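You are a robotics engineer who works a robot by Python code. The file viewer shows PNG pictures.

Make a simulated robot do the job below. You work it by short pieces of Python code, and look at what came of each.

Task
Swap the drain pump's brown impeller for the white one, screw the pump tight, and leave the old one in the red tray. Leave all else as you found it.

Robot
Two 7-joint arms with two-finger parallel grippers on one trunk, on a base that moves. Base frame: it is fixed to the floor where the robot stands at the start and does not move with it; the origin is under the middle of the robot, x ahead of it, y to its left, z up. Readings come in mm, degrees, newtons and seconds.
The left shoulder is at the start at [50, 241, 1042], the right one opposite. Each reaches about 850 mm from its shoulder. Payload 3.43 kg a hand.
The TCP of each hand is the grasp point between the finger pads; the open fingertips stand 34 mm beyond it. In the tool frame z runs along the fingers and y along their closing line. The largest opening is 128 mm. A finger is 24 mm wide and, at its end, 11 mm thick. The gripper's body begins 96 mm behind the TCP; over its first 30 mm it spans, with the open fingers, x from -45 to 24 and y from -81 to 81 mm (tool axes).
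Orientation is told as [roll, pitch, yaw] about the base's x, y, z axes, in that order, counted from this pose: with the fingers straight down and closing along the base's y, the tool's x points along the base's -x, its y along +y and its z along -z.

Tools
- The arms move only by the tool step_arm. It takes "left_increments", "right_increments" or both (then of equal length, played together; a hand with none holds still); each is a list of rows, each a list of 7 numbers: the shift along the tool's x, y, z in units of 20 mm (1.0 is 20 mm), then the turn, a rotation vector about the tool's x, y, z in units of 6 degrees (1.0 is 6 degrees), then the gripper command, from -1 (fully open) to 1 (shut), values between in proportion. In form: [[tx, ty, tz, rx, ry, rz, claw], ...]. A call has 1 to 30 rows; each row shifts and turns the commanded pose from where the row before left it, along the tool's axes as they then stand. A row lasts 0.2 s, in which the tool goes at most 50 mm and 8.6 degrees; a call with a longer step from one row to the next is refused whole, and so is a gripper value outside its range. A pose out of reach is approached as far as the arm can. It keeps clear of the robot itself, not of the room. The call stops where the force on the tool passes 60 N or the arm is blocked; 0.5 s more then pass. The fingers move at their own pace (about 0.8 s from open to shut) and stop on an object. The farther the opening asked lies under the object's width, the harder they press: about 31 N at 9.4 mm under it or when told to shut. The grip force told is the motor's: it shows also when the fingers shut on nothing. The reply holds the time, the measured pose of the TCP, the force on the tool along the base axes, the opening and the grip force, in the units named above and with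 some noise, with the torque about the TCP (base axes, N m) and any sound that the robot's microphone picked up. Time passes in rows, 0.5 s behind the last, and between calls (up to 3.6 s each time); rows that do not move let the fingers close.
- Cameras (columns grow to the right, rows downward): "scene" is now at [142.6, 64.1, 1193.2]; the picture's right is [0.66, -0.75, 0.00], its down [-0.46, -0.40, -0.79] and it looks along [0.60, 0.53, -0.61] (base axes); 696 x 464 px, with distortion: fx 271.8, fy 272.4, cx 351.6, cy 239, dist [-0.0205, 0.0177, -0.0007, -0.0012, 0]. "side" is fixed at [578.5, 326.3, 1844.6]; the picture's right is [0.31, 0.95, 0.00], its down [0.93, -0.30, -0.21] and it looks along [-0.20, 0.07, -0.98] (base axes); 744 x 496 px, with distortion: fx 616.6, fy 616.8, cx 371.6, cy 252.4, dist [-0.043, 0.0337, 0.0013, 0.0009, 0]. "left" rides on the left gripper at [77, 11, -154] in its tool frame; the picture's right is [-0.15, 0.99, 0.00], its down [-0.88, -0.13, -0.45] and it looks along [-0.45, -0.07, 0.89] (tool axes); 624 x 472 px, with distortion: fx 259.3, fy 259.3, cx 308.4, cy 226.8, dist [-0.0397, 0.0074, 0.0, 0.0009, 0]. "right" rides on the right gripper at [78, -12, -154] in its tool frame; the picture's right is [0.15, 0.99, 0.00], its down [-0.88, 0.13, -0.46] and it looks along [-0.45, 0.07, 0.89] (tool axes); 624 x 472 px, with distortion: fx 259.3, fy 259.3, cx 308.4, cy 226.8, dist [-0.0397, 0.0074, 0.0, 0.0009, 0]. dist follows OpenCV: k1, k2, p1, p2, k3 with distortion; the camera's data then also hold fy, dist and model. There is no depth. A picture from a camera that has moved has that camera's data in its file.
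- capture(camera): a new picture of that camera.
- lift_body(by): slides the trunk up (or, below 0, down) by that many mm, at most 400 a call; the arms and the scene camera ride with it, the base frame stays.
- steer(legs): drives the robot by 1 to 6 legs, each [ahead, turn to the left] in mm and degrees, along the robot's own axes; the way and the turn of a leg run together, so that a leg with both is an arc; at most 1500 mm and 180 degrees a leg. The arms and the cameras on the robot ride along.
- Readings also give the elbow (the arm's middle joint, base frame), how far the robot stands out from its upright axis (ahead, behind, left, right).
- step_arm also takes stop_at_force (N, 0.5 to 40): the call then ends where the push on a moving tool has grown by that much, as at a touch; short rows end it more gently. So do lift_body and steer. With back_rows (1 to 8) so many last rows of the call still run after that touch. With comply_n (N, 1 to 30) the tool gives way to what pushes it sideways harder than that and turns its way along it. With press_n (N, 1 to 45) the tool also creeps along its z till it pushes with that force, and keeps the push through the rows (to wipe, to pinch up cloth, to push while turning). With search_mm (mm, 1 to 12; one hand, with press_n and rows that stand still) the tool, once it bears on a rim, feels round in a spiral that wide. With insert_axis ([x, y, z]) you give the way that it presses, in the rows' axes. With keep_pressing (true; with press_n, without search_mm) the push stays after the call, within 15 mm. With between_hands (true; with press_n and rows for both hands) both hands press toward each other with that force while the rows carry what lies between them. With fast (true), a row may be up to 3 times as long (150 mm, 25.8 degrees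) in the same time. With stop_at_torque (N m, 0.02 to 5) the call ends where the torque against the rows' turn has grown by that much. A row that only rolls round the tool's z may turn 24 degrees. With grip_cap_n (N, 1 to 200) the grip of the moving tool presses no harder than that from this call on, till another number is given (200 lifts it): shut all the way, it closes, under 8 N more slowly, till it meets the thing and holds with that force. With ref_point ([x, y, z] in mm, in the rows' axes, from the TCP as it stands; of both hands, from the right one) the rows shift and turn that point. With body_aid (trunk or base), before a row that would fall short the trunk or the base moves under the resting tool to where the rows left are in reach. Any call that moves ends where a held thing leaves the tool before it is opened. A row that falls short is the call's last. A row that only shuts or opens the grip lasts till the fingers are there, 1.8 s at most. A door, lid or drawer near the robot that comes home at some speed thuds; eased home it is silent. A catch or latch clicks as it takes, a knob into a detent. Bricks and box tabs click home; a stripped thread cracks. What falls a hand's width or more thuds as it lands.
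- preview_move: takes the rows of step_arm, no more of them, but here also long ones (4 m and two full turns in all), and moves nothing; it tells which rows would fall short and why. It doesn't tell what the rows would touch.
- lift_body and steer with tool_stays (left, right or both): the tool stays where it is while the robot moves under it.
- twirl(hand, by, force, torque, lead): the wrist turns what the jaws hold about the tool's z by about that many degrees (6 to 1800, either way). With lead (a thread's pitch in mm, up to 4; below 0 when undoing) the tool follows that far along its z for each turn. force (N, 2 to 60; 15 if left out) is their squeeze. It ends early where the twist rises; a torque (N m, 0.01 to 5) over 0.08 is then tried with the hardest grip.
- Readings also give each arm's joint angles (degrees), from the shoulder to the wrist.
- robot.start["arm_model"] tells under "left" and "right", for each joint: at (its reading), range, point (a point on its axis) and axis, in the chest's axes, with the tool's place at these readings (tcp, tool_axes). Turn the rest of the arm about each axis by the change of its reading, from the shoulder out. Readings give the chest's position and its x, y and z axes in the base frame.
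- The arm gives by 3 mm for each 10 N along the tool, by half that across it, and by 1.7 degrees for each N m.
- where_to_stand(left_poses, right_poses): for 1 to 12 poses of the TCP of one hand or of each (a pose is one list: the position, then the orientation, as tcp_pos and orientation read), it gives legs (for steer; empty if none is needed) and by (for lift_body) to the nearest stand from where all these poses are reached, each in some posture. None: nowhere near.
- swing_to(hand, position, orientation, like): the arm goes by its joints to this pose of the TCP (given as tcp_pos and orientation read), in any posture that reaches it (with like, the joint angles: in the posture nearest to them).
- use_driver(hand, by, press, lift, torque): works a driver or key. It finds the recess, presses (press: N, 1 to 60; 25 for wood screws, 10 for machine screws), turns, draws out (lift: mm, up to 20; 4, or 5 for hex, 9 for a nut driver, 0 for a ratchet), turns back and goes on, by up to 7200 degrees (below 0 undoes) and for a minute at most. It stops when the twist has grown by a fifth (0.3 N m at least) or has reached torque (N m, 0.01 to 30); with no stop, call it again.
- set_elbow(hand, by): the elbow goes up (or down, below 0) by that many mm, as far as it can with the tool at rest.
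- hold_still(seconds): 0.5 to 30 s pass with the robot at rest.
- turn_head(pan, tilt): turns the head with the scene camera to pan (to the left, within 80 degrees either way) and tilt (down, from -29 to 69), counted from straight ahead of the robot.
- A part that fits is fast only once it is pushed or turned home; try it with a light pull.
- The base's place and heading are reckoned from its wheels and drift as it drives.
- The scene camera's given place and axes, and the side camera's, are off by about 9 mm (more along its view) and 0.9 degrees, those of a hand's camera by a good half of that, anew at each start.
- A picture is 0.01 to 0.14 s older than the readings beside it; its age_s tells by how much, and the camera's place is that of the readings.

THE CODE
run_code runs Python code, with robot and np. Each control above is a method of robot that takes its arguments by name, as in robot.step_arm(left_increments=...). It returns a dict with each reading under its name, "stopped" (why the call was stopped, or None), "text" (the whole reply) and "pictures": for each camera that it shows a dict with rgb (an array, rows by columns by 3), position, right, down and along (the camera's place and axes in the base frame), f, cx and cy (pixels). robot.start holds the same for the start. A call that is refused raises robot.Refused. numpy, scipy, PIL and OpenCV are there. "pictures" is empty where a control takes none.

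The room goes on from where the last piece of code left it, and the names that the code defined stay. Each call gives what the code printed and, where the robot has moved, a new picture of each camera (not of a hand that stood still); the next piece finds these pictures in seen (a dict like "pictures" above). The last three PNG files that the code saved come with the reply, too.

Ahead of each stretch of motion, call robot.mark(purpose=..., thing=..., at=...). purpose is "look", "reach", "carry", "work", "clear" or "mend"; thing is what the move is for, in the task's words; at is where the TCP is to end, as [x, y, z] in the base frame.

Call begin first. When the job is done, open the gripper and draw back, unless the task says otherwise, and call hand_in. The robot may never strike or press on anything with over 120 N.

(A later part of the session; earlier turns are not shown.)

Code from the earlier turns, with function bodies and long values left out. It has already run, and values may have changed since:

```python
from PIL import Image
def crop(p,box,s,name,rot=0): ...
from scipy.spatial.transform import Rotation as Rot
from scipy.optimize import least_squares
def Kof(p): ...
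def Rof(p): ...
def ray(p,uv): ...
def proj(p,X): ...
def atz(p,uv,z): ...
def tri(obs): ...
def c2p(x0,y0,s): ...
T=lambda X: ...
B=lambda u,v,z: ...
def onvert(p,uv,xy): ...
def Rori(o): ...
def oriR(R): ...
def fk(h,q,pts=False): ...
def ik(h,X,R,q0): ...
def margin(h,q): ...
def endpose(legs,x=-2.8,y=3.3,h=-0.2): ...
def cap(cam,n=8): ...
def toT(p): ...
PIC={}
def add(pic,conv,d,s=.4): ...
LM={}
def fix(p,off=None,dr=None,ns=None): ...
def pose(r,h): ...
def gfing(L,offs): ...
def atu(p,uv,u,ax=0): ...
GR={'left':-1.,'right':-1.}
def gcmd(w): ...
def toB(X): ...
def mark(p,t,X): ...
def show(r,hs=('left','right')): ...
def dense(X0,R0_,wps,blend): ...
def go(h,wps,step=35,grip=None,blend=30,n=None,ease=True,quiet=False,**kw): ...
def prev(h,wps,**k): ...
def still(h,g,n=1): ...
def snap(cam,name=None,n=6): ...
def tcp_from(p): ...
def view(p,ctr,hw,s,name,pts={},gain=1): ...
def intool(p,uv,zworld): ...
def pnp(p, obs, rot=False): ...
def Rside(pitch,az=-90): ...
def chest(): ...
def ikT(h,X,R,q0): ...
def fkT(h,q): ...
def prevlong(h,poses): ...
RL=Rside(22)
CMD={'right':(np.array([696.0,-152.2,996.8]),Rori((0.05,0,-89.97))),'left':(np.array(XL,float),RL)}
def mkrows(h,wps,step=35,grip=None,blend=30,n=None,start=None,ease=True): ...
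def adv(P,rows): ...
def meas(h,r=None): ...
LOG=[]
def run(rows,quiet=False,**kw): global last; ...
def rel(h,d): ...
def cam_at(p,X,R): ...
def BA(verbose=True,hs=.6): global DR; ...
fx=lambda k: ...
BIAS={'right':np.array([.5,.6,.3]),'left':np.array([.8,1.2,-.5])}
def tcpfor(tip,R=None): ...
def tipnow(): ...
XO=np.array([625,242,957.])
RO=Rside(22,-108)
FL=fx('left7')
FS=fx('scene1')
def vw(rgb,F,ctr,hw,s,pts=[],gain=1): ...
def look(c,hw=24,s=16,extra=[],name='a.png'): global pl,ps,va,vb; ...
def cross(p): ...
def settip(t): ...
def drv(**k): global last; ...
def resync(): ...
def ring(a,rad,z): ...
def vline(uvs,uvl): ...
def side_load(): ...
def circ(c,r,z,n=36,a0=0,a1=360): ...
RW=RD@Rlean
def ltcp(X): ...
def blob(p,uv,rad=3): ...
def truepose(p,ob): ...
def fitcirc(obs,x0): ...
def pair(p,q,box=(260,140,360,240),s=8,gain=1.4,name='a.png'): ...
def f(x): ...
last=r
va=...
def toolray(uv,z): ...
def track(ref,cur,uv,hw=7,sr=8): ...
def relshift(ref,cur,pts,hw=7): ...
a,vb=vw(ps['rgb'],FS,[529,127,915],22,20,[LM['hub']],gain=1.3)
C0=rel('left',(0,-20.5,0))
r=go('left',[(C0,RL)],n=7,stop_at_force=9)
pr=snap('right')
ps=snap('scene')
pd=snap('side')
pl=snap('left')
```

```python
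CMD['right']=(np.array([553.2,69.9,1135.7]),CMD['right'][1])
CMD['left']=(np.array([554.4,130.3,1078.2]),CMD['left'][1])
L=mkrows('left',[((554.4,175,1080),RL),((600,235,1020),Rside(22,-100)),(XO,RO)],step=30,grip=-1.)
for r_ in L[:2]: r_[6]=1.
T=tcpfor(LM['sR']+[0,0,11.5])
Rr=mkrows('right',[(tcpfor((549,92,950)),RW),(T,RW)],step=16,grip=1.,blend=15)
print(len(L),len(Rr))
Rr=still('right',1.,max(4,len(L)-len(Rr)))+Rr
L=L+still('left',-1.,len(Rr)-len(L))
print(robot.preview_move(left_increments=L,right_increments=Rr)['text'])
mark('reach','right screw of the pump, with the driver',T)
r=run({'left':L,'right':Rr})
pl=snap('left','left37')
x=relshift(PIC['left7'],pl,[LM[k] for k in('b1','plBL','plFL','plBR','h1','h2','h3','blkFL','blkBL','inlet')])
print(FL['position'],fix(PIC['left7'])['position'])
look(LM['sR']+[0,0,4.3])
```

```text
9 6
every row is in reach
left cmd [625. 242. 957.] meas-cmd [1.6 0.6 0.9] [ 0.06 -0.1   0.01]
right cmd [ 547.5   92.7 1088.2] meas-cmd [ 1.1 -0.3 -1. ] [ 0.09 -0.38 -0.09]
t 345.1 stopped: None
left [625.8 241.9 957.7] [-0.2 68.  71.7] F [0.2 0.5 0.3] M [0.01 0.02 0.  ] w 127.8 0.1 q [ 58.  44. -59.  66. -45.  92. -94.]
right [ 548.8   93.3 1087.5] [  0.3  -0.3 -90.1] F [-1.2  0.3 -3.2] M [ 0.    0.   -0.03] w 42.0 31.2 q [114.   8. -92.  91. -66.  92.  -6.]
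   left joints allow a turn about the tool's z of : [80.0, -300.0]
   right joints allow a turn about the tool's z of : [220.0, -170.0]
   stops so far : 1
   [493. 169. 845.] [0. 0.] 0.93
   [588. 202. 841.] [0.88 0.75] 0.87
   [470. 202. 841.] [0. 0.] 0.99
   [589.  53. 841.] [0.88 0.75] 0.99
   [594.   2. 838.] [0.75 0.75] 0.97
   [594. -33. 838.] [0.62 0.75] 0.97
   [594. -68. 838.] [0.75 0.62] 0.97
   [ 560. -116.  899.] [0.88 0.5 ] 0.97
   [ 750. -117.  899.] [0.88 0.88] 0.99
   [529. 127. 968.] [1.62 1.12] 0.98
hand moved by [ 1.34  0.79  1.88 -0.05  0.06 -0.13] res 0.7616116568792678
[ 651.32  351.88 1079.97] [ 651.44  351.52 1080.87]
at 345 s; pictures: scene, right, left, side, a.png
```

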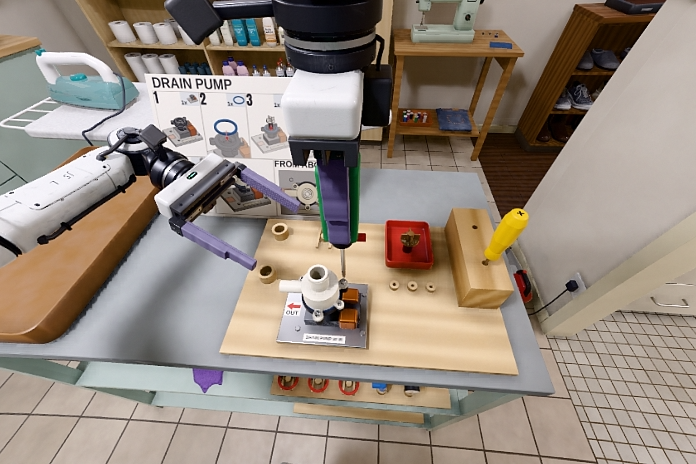

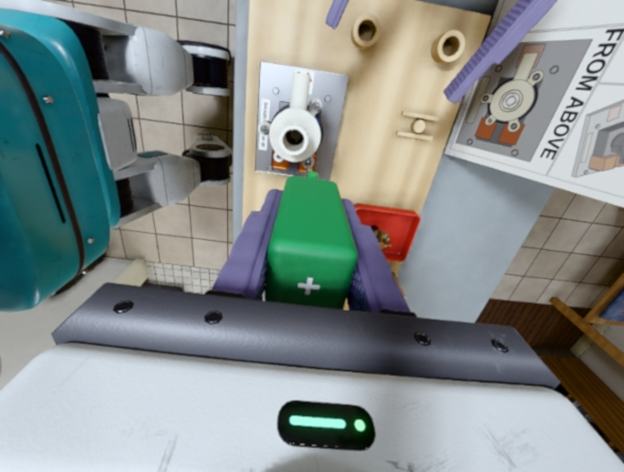

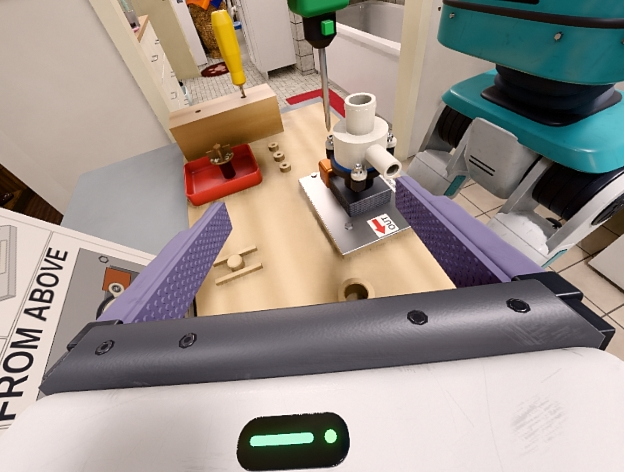

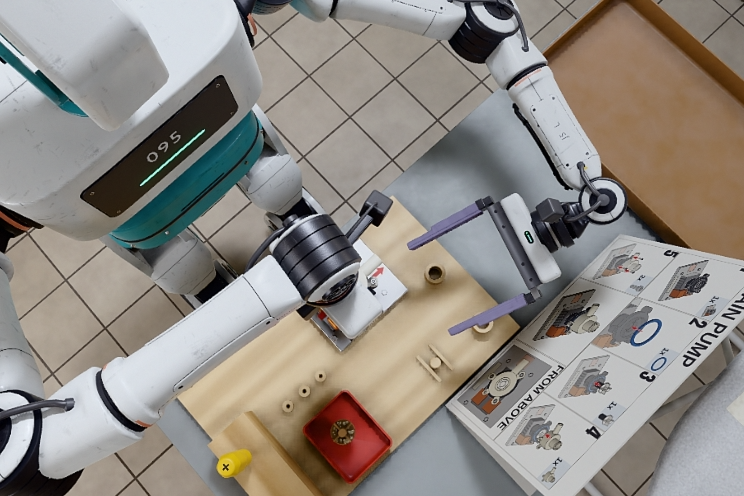

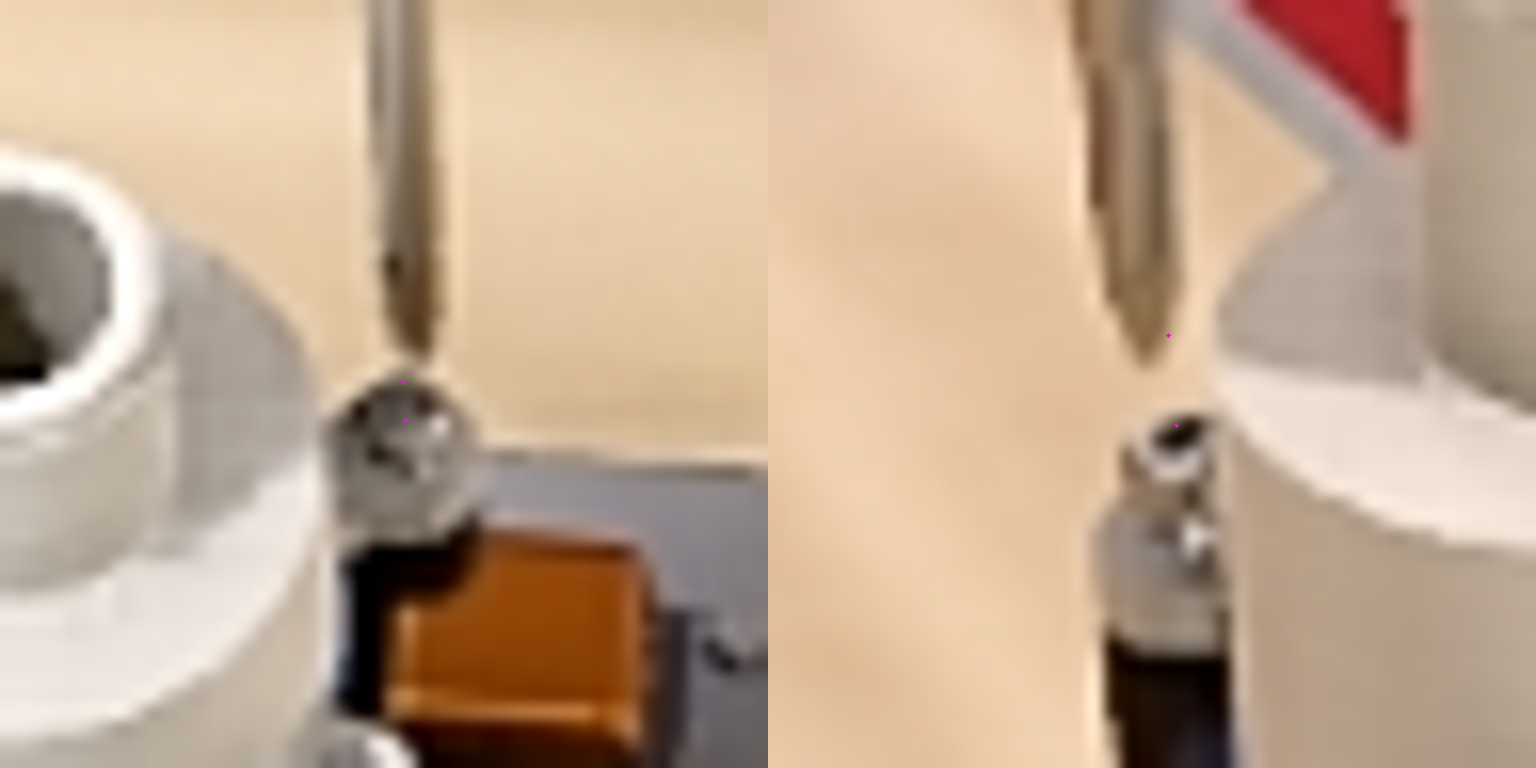

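```python
def refit(F,ref,cur,pts,hw=7,srot=.3,spos=3):
    obs=[]
    for X in pts:
        uv=proj(F,X); d,mx=track(ref,cur,uv,hw); print('  ',np.round(X),d,round(mx,2))
        if mx>.85: obs.append((X,uv+d))
    def mk(x):
        q=dict(F); R=Rot.from_rotvec(np.radians(x[3:])).as_matrix()@Rof(F); q.update(position=F['position']+x[:3],right=R[:,0],down=R[:,1],along=R[:,2]); return q
    s=least_squares(lambda x:np.r_[np.concatenate([(proj(mk(x),X)-uv)/.15 for X,uv in obs]),x[3:]/srot,x[:3]/spos],np.zeros(6),loss='soft_l1'); print(s.x,np.abs(s.fun[:-6]).max()*.15); return mk(s.x)
FL0,FS0=FL,FS
FL=refit(FL0,PIC['left7'],pl,[LM[k] for k in('plBL','plBR','h1','h2','h3','blkFL','blkBL','inlet','peg','yel')]+[np.array([529,185,925.])])
FS=refit(FS0,PIC['scene8'],ps,[LM[k] for k in('plFL','plFR','plBR','h1','h2','h3','blkFL','blkBL','inlet','yel','b1','b3','bdFR','pin')])
def tri2(uvs,uvl):
    A=np.zeros((3,3));b=np.zeros(3)
    for F,uv in((FS,uvs),(FL,uvl)):
        o,d=ray(F,uv); d=d/np.linalg.norm(d); P=np.eye(3)-np.outer(d,d); A+=P; b+=P@o
    return np.linalg.solve(A,b)
print('tip',tri2(va(415,366),vb(1148,369)),vline(va(415,366),vb(1148,369)),'screw',tri2(va(400,402),vb(1177,434)),vline(va(400,402),vb(1177,434)))
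look(LM['sR']+[0,0,4.3],16,24)
```

```text
[588. 202. 841.] [0.88 0.75] 0.91
   [589.  53. 841.] [0.88 0.75] 0.99
   [594.   2. 838.] [0.75 0.75] 0.97
   [594. -33. 838.] [0.75 0.62] 0.97
   [594. -68. 838.] [0.75 0.62] 0.97
   [ 560. -116.  899.] [0.88 0.5 ] 0.97
   [ 750. -117.  899.] [1.   0.88] 0.99
   [529. 127. 968.] [1.62 1.12] 0.98
   [705. 152. 840.] [1.25 0.88] 0.97
Traceback (most recent call last):
  File "code84", line 10, in <module>
    FL=refit(FL0,PIC['left7'],pl,[LM[k] for k in('plBL','plBR','h1','h2','h3','blkFL','blkBL','inlet','peg','yel')]+[np.array([529,185,925.])])
  File "code84", line 4, in refit
    uv=proj(F,X); d,mx=track(ref,cur,uv,hw); print('  ',np.round(X),d,round(mx,2))
                       ~~~~~^^^^^^^^^^^^^^^
  File "code69", line 7, in track
    x,y=int(round(uv[0])),int(round(uv[1])); R=cv2.matchTemplate(g(cur,x,y,hw+sr),g(ref,x,y,hw),cv2.TM_CCOEFF_NORMED); _,mx,_,l=cv2.minMaxLoc(R)
                                                                 ~^^^^^^^^^^^^^^^
  File "code69", line 6, in g
    im=np.log(p['rgb'][y-h:y+h+1,x-h:x+h+1].astype(np.float32)+25); return cv2.resize(im,None,fx=8,fy=8,interpolation=cv2.INTER_CUBIC)
                                                                           ~~~~~~~~~~^^^^^^^^^^^^^^^^^^^^^^^^^^^^^^^^^^^^^^^^^^^^^^^^^
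cv2.error: OpenCV(4.12.0) /io/opencv/modules/imgproc/src/resize.cpp:4208: error: (-215:Assertion failed) !ssize.empty() in function 'resize'
at 345 s; pictures: none, as the robot has not moved
```

```python
FL=refit(FL0,PIC['left7'],pl,[LM[k] for k in('plBL','plBR','h1','h2','h3','blkFL','blkBL','inlet','peg')]+[np.array([529,185,925.])])
FS=refit(FS0,PIC['scene8'],ps,[LM[k] for k in('plFL','plFR','plBR','h1','h2','h3','blkFL','blkBL','inlet','yel','b1','b3','bdFR','pin')])
def tri2(uvs,uvl):
    A=np.zeros((3,3));b=np.zeros(3)
    for F,uv in((FS,uvs),(FL,uvl)):
        o,d=ray(F,uv); d=d/np.linalg.norm(d); P=np.eye(3)-np.outer(d,d); A+=P; b+=P@o
    return np.linalg.solve(A,b)
print('tip',tri2(va(415,366),vb(1148,369)),vline(va(415,366),vb(1148,369)),'screw',tri2(va(400,402),vb(1177,434)),vline(va(400,402),vb(1177,434)))
look(LM['sR']+[0,0,4.3],16,24)
```

```text
[588. 202. 841.] [0.88 0.75] 0.91
   [589.  53. 841.] [0.88 0.75] 0.99
   [594.   2. 838.] [0.75 0.75] 0.97
   [594. -33. 838.] [0.75 0.62] 0.97
   [594. -68. 838.] [0.75 0.62] 0.97
   [ 560. -116.  899.] [0.88 0.5 ] 0.97
   [ 750. -117.  899.] [1.   0.88] 0.99
   [529. 127. 968.] [1.62 1.12] 0.98
   [705. 152. 840.] [1.25 0.88] 0.97
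   [529. 185. 925.] [1.75 1.  ] 0.99
[ 1.33 -1.    0.74 -0.03  0.05 -0.03] 0.4499628920528949
   [470. 202. 841.] [ 0.12 -0.12] 0.95
   [470.  53. 841.] [ 0.12 -0.25] 0.93
   [589.  53. 841.] [ 0.38 -0.25] 0.82
   [594.   2. 838.] [ 0.   -0.25] 0.93
   [594. -33. 838.] [ 0.12 -0.25] 0.92
   [594. -68. 838.] [ 0.12 -0.25] 0.95
   [ 560. -116.  899.] [ 0.5  -0.38] 0.99
   [ 750. -117.  899.] [ 0.12 -0.12] 0.96
   [529. 127. 968.] [-0.25 -0.38] 0.96
   [ 611. -153. 1025.] [ 0.5  -0.88] 0.97
   [493. 169. 845.] [-0.12 -0.25] 0.95
   [493.  59. 845.] [ 0.  -0.5] 0.98
   [ 450. -191.  829.] [ 0.38 -0.12] 0.99
   [511.  96. 913.] [-0.12 -0.12] 0.99
[-0.01 -0.45 -1.24  0.06 -0.01  0.  ] 0.29970179731853364
tip [550.37  93.37 924.53] [550.79  93.64] screw [549.11  94.88 919.64] [549.6   95.19]
at 345 s; pictures: a.png
```

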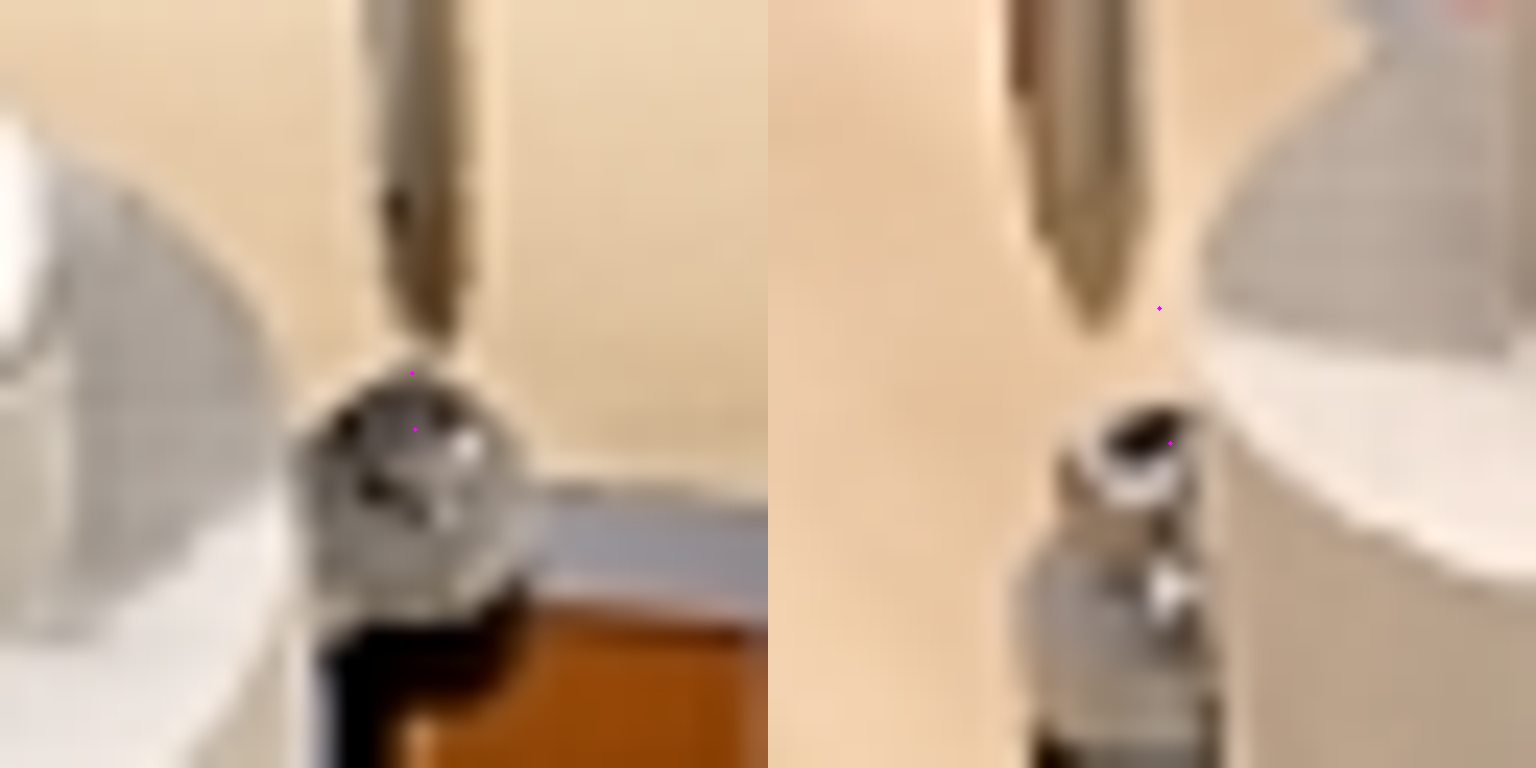

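```python
T=rel('right',(-1.8,1.3,-8.3))
mark('reach','right screw of the pump, with the driver',T)
r=go('right',[(rel('right',(-1.8,1.3,-3)),None),(T,None)],n=4,blend=1,ease=False)
print(side_load())
look(LM['sR']+[0,0,4.3],16,24)
```

```text
right cmd [ 545.7   94.  1079.9] meas-cmd [ 1.3  0.2 -0.3] [ 0.1  -0.39 -0.11]
t 346.1 stopped: None
right [ 545.7   94.4 1079.6] [  0.3  -0.3 -90.1] F [-0.3  0.7 -2.3] M [0.03 0.06 0.02] w 42.0 31.3 q [114.   8. -92.  91. -67.  91.  -6.]
   right joints allow a turn about the tool's z of : [220.0, -170.0]
   stops so far : 1
[-0.39  0.18]
at 346 s; pictures: scene, right, side, a.png
```

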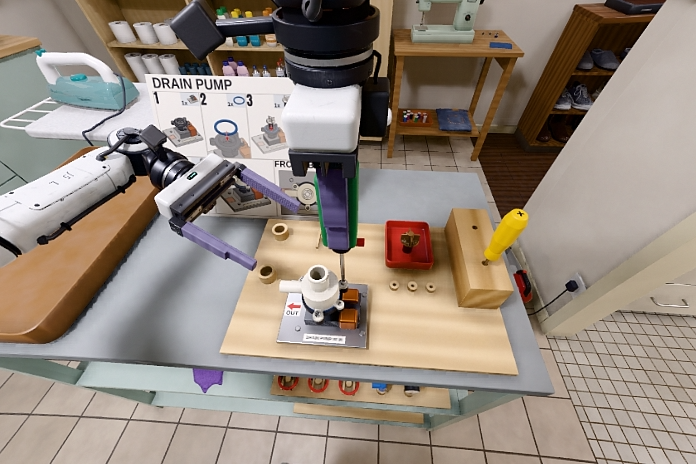

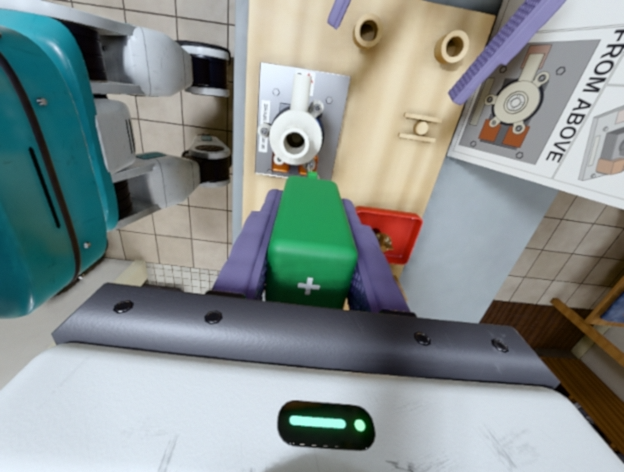

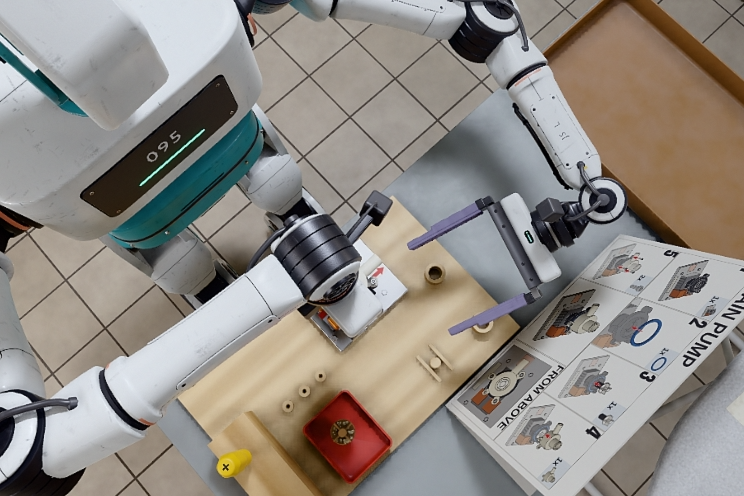

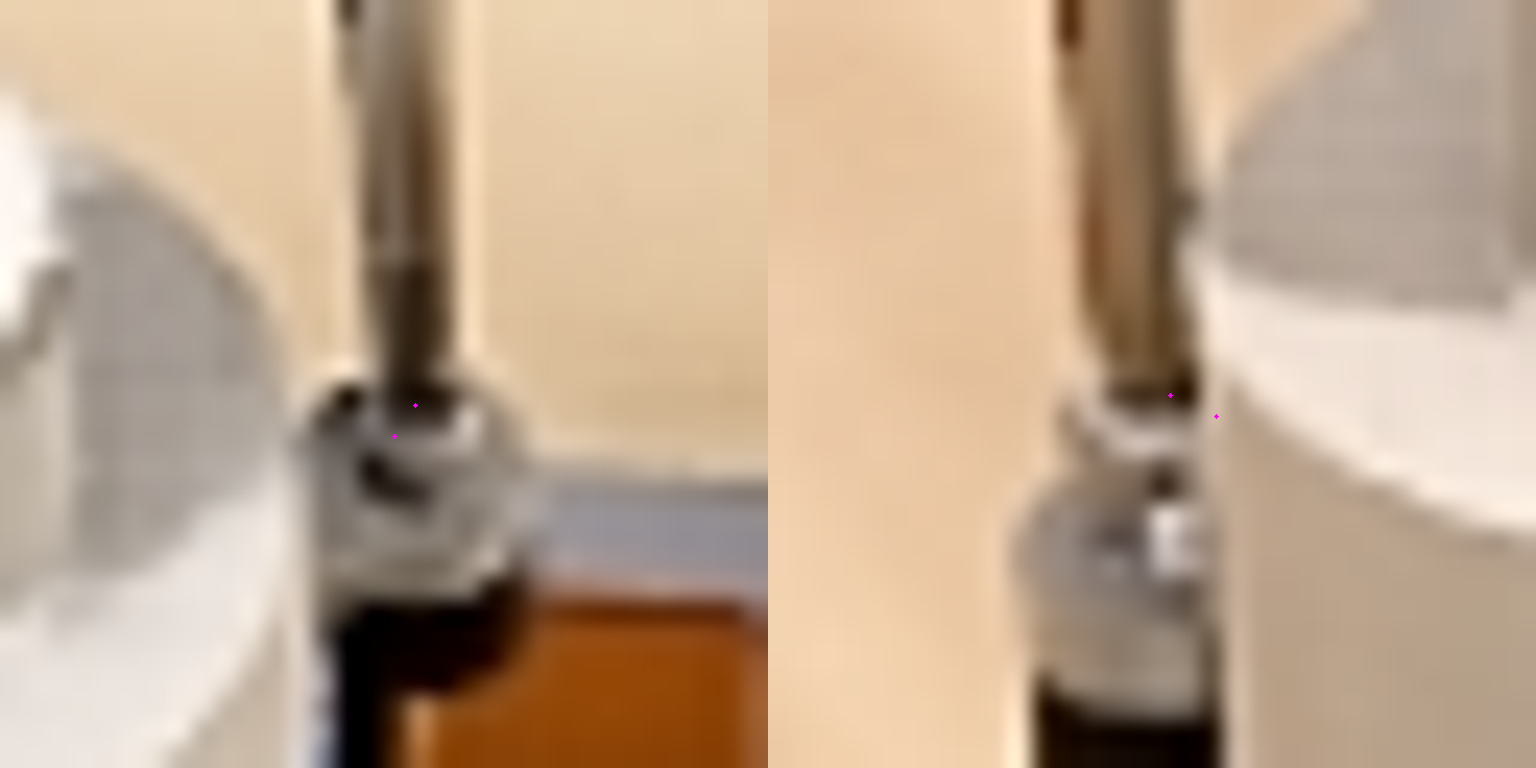

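```python
C0=(CMD['right'][0].copy(),CMD['right'][1].copy())
mark('work','right screw of the pump: screw tight',rel('right',(0,0,-5)))
r=run({'right':still('right',1.,14)},press_n=16)
print(r['text']); print(side_load(),CMD['right'][0])
look(LM['sR'],16,24)
```

```text
t 349.1 stopped: None
right [ 547.    93.1 1075.3] [  0.5  -0.4 -90.3] F [ 0.  -0.4 12.3] M [-0.15  0.04  0.  ] w 42.0 30.8 q [113.   8. -93.  92. -67.  90.  -5.]
   left_mean force : [-0.1, 0.01, -0.08]
   right_mean force : [-0.08, -0.98, 10.99]
   right joints allow a turn about the tool's z of : [220.0, -170.0]
   stops so far : 1
clock: 349.1
left_tcp_pos: [467.5, 481.3, 959.5]
left_orientation: [-0.3, 67.9, 96.4]
left_force: [0.4, 0.1, 0.1]
left_mean force: [-0.1, 0.01, -0.08]
left_ft_torque: [0.0, -0.02, 0.01]
left_grip_width: 127.8
left_finger_force: 0.0
left_joint angles: [58.4, 44.5, -59.3, 66.3, -45.1, 92.1, -93.5]
left_elbow: [150.1, 629.0, 1066.5]
right_tcp_pos: [458.6, 312.4, 1075.3]
right_orientation: [0.5, -0.4, -65.7]
right_force: [0.2, -0.4, 12.3]
right_mean force: [-0.08, -0.98, 10.99]
right_ft_torque: [-0.15, -0.03, 0.0]
right_grip_width: 42.0
right_finger_force: 30.8
right_joint angles: [113.4, 8.3, -92.6, 91.8, -67.3, 90.5, -5.2]
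right_elbow: [534.1, 23.0, 1302.7]
right joints allow a turn about the tool's z of: [220.0, -170.0]
trunk travel left (down, up): [-351.0, 50.0]
robot x, y, heading: [119.1, 116.6, 26.2]
stands out: [591.0, 280.0, 516.0, 317.0]
chest position: [119.1, 115.5, 1179.8]
chest axes: [[0.8978, 0.4404, 0.0008], [-0.4404, 0.8978, 0.0002], [-0.0007, -0.0005, 1.0]]
head pan, tilt: [2.9, 50.1]
stops so far: 1
[-0.22 -0.92] [ 546.64   93.36 1074.92]
at 350 s; pictures: scene, right, side, a.png
```

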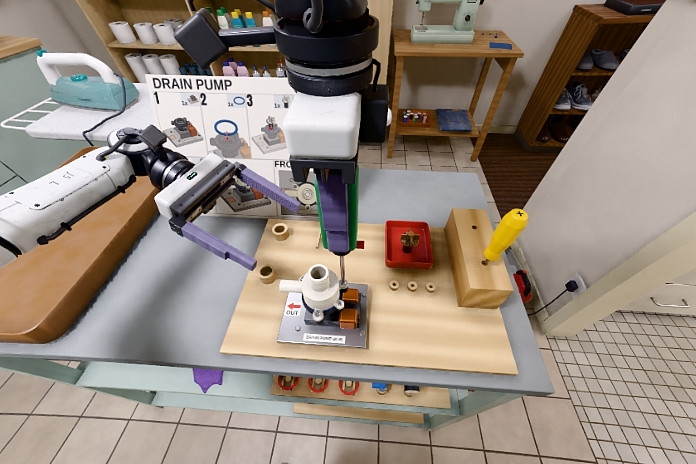

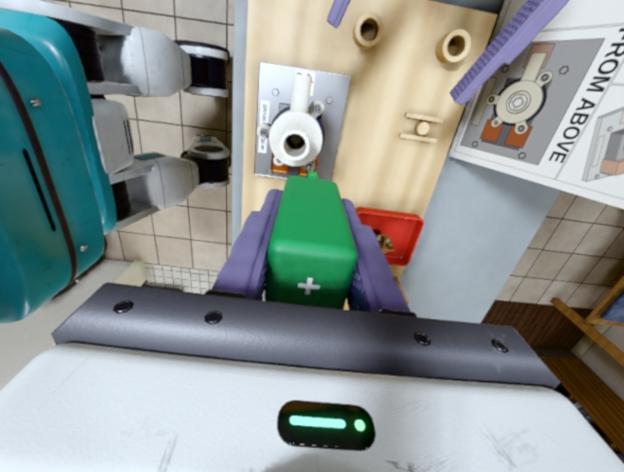

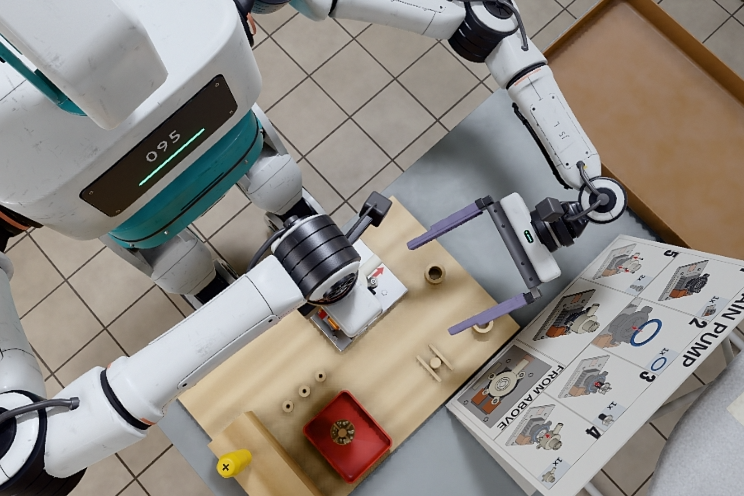

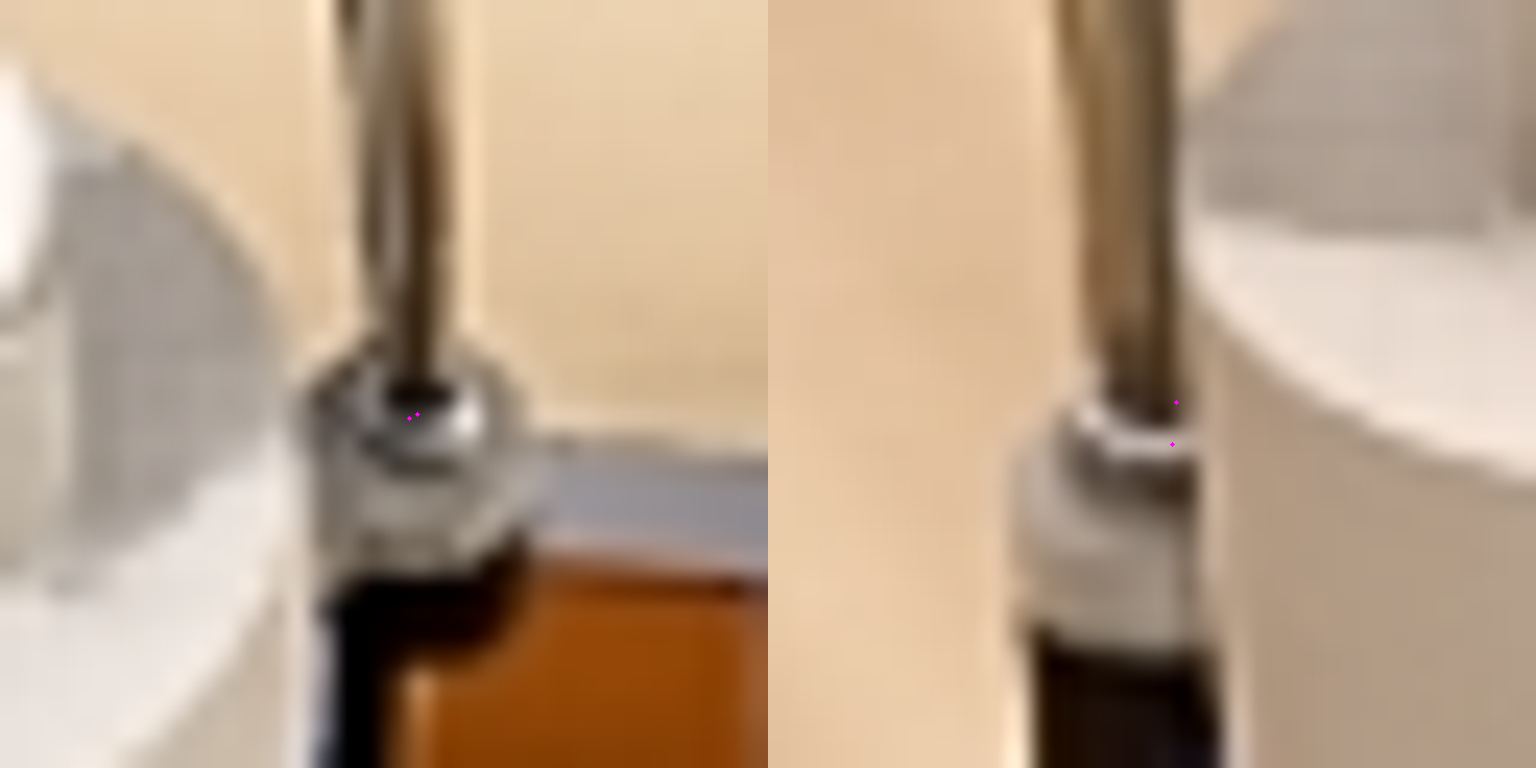

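```python
r=robot.hold_still(seconds=.5); last=r; show(r,['right']); print(meas('right')[0])
```

```text
t 353.6 stopped: None
right [ 546.5   95.8 1074.4] [  0.4  -0.3 -89. ] F [0.7 0.1 8.3] M [ 0.01 -0.17  0.58] w 42.0 30.6 q [113.   8. -93.  92. -68.  90.  -6.]
   left_mean force : [0.25, -0.15, -0.17]
   right_mean force : [0.59, -0.13, 8.46]
   heard : click
   stops so far : 1
[ 546.23   94.76 1073.57]
at 354 s; pictures: scene, side
```

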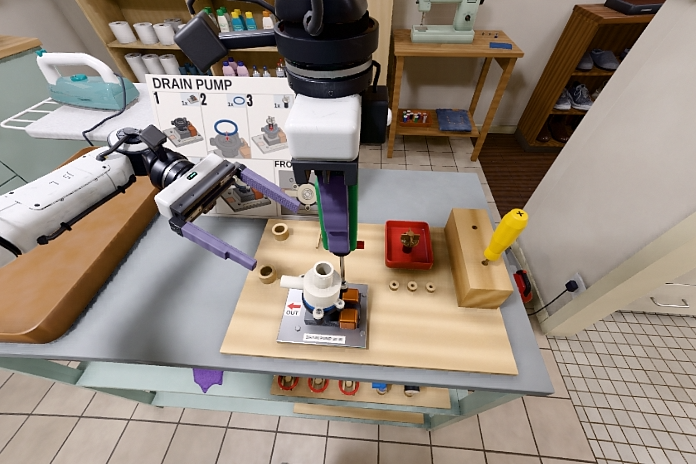

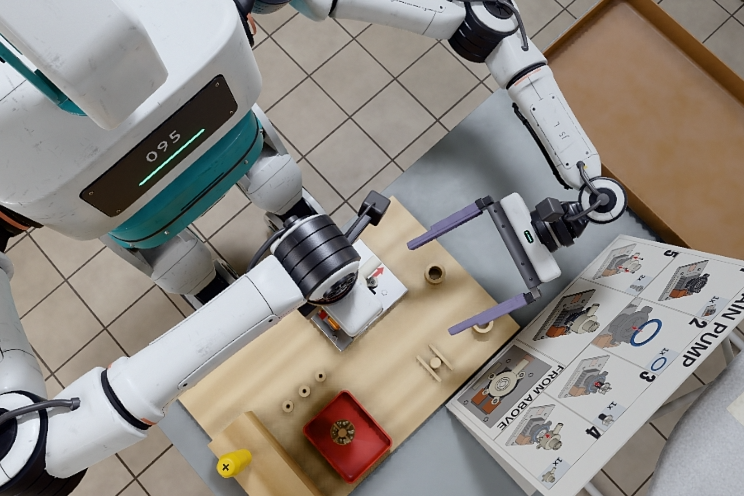

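```python
look(np.array([529,127,920.]),48,8)
a,_=vw(PIC['left37']['rgb'],FL,[529,127,925],50,9,[LM['sB'],LM['sF'],LM['sR']]); b,_=vw(pl['rgb'],FL,[529,127,925],50,9,[LM['sB'],LM['sF'],LM['sR']]); Image.fromarray(np.hstack([a,b])).save('b.png')
pr=snap('right'); view(pr,(300,130),50,9,'c.png')
```

```text
c.png c2p (250, 80, 9)
at 355 s; pictures: a.png, b.png, c.png
```

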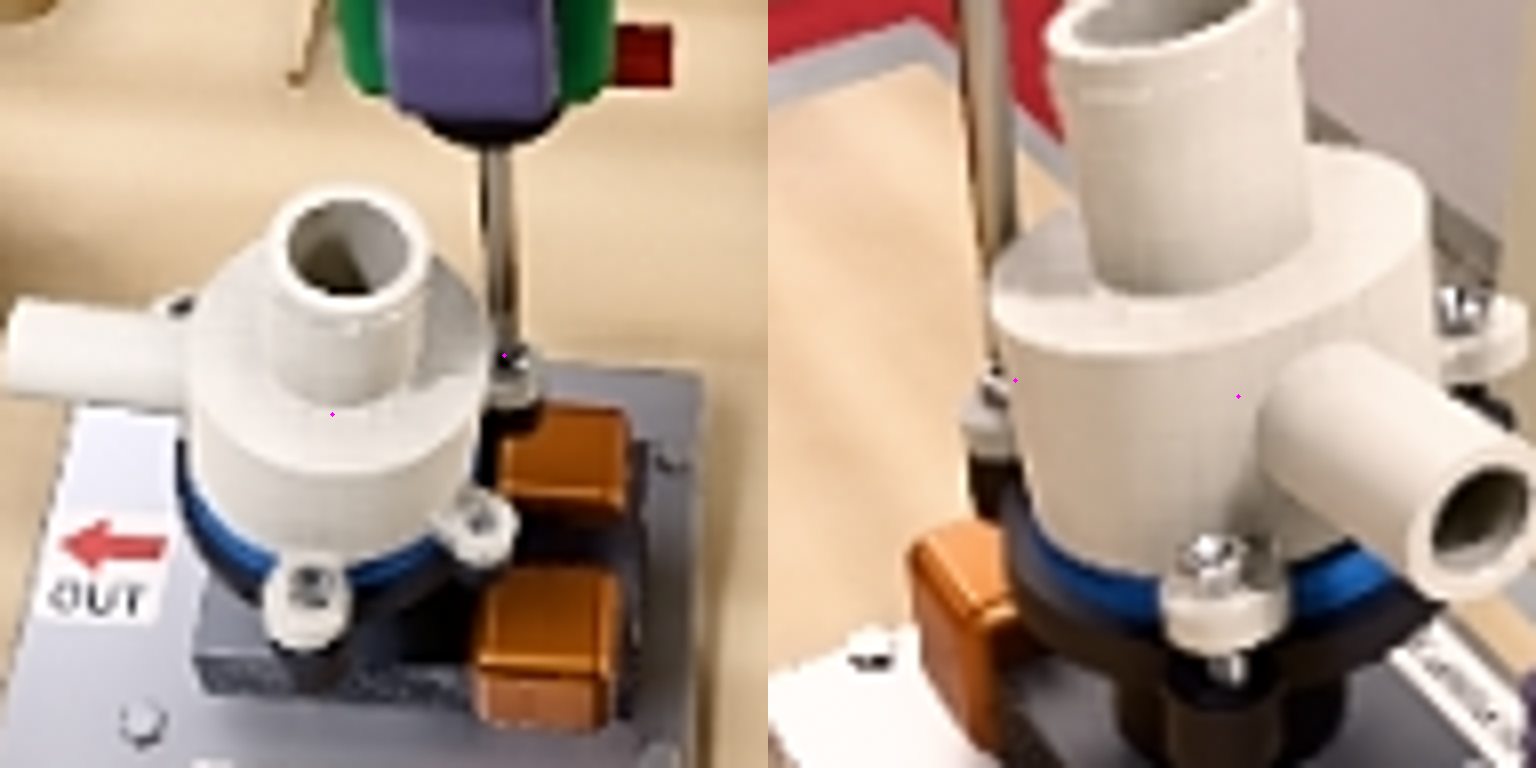

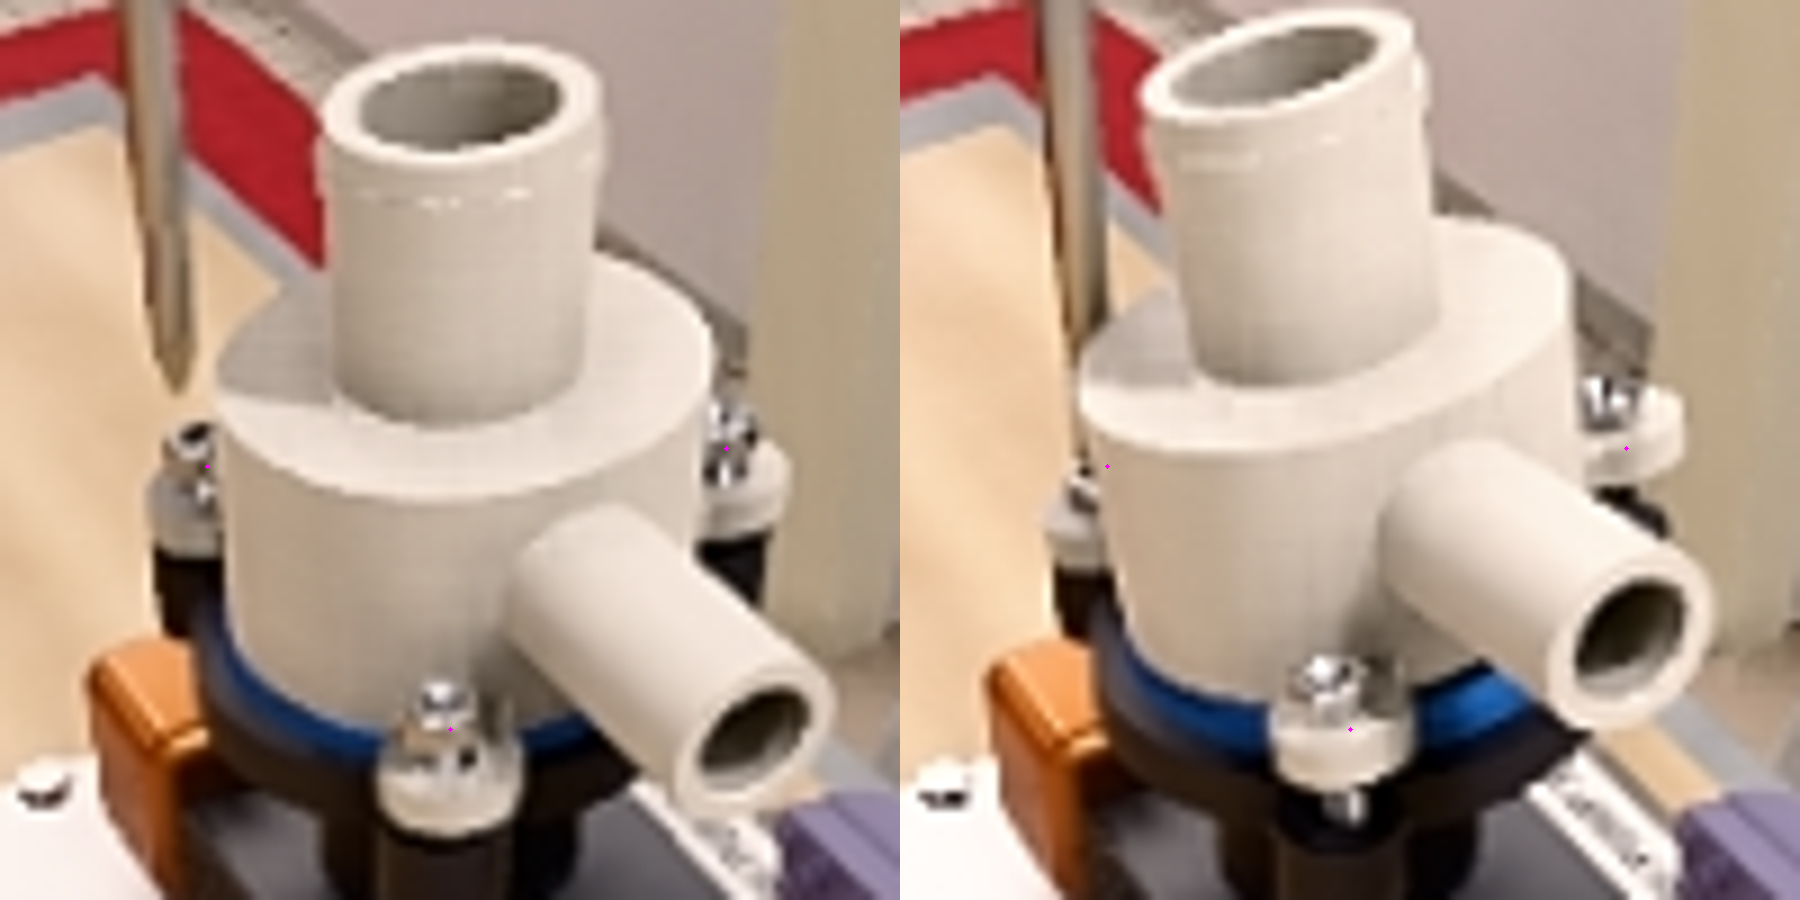

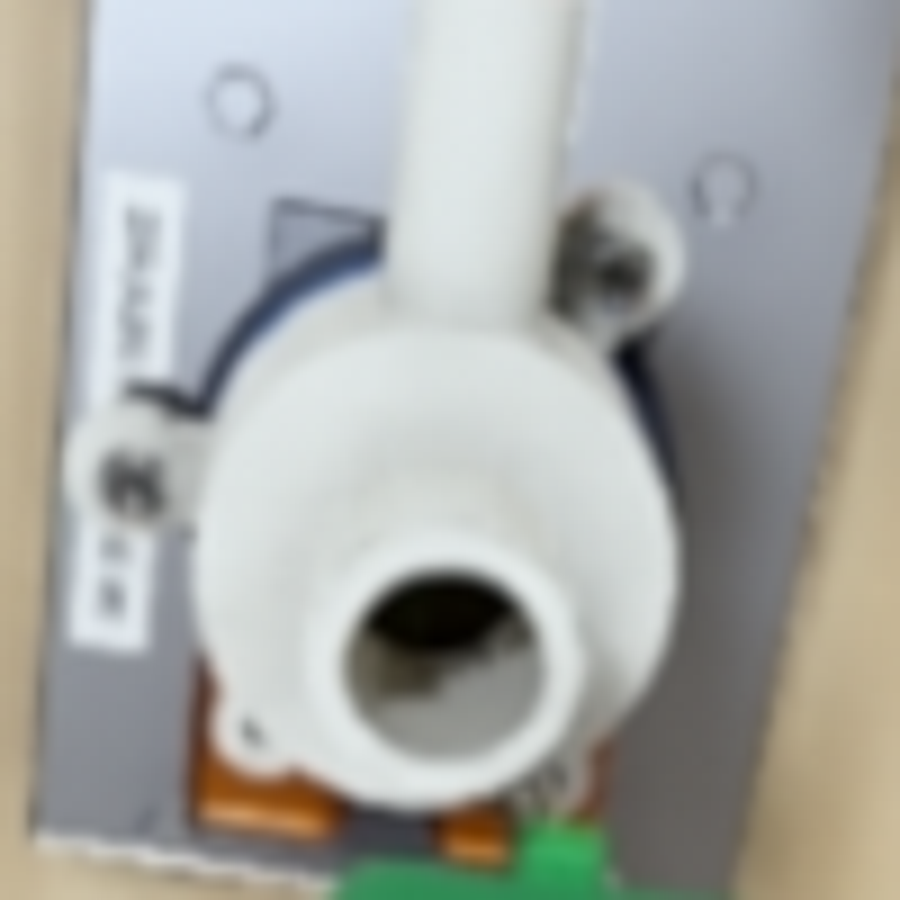

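```python
PIC['left38']=pl; PIC['scene38']=ps; PIC['right38']=pr
print('sF',tri2(va(313,578),vb(1458,297)),'sB',tri2(va(182,305),vb(1212,546)),'inlet',tri2(va(350,247),vb(1172,8)))
ims=[];cv={}
for k in('sF','sB'):
    row=[]
    for nm,p_,F_,hw in(('s',ps,FS,12),('l',pl,FL,16),('l0',PIC['left37'],FL,16)):
        a,c=vw(p_['rgb'],F_,LM[k]+[0,0,-1],hw,288//hw,[LM[k],LM[k]+[0,0,4.3],LM[k]+[0,0,-11]],gain=1.6); row.append(a); cv[k,nm]=c
    ims.append(np.hstack(row))
Image.fromarray(np.vstack(ims)).save('a.png')
a,_=vw(PIC['left8']['rgb'],FL0,[529,127,925],50,9,[LM['sB'],LM['sF'],LM['sR']]); b,_=vw(PIC['left7']['rgb'],FL0,[529,127,925],50,9,[LM['sB'],LM['sF'],LM['sR']]); Image.fromarray(np.hstack([a,b])).save('b.png')
```

```text
sF [493.62 125.19 922.45] sB [549.94 159.76 923.27] inlet [534.46 119.77 971.27]
at 355 s; pictures: a.png, b.png
```

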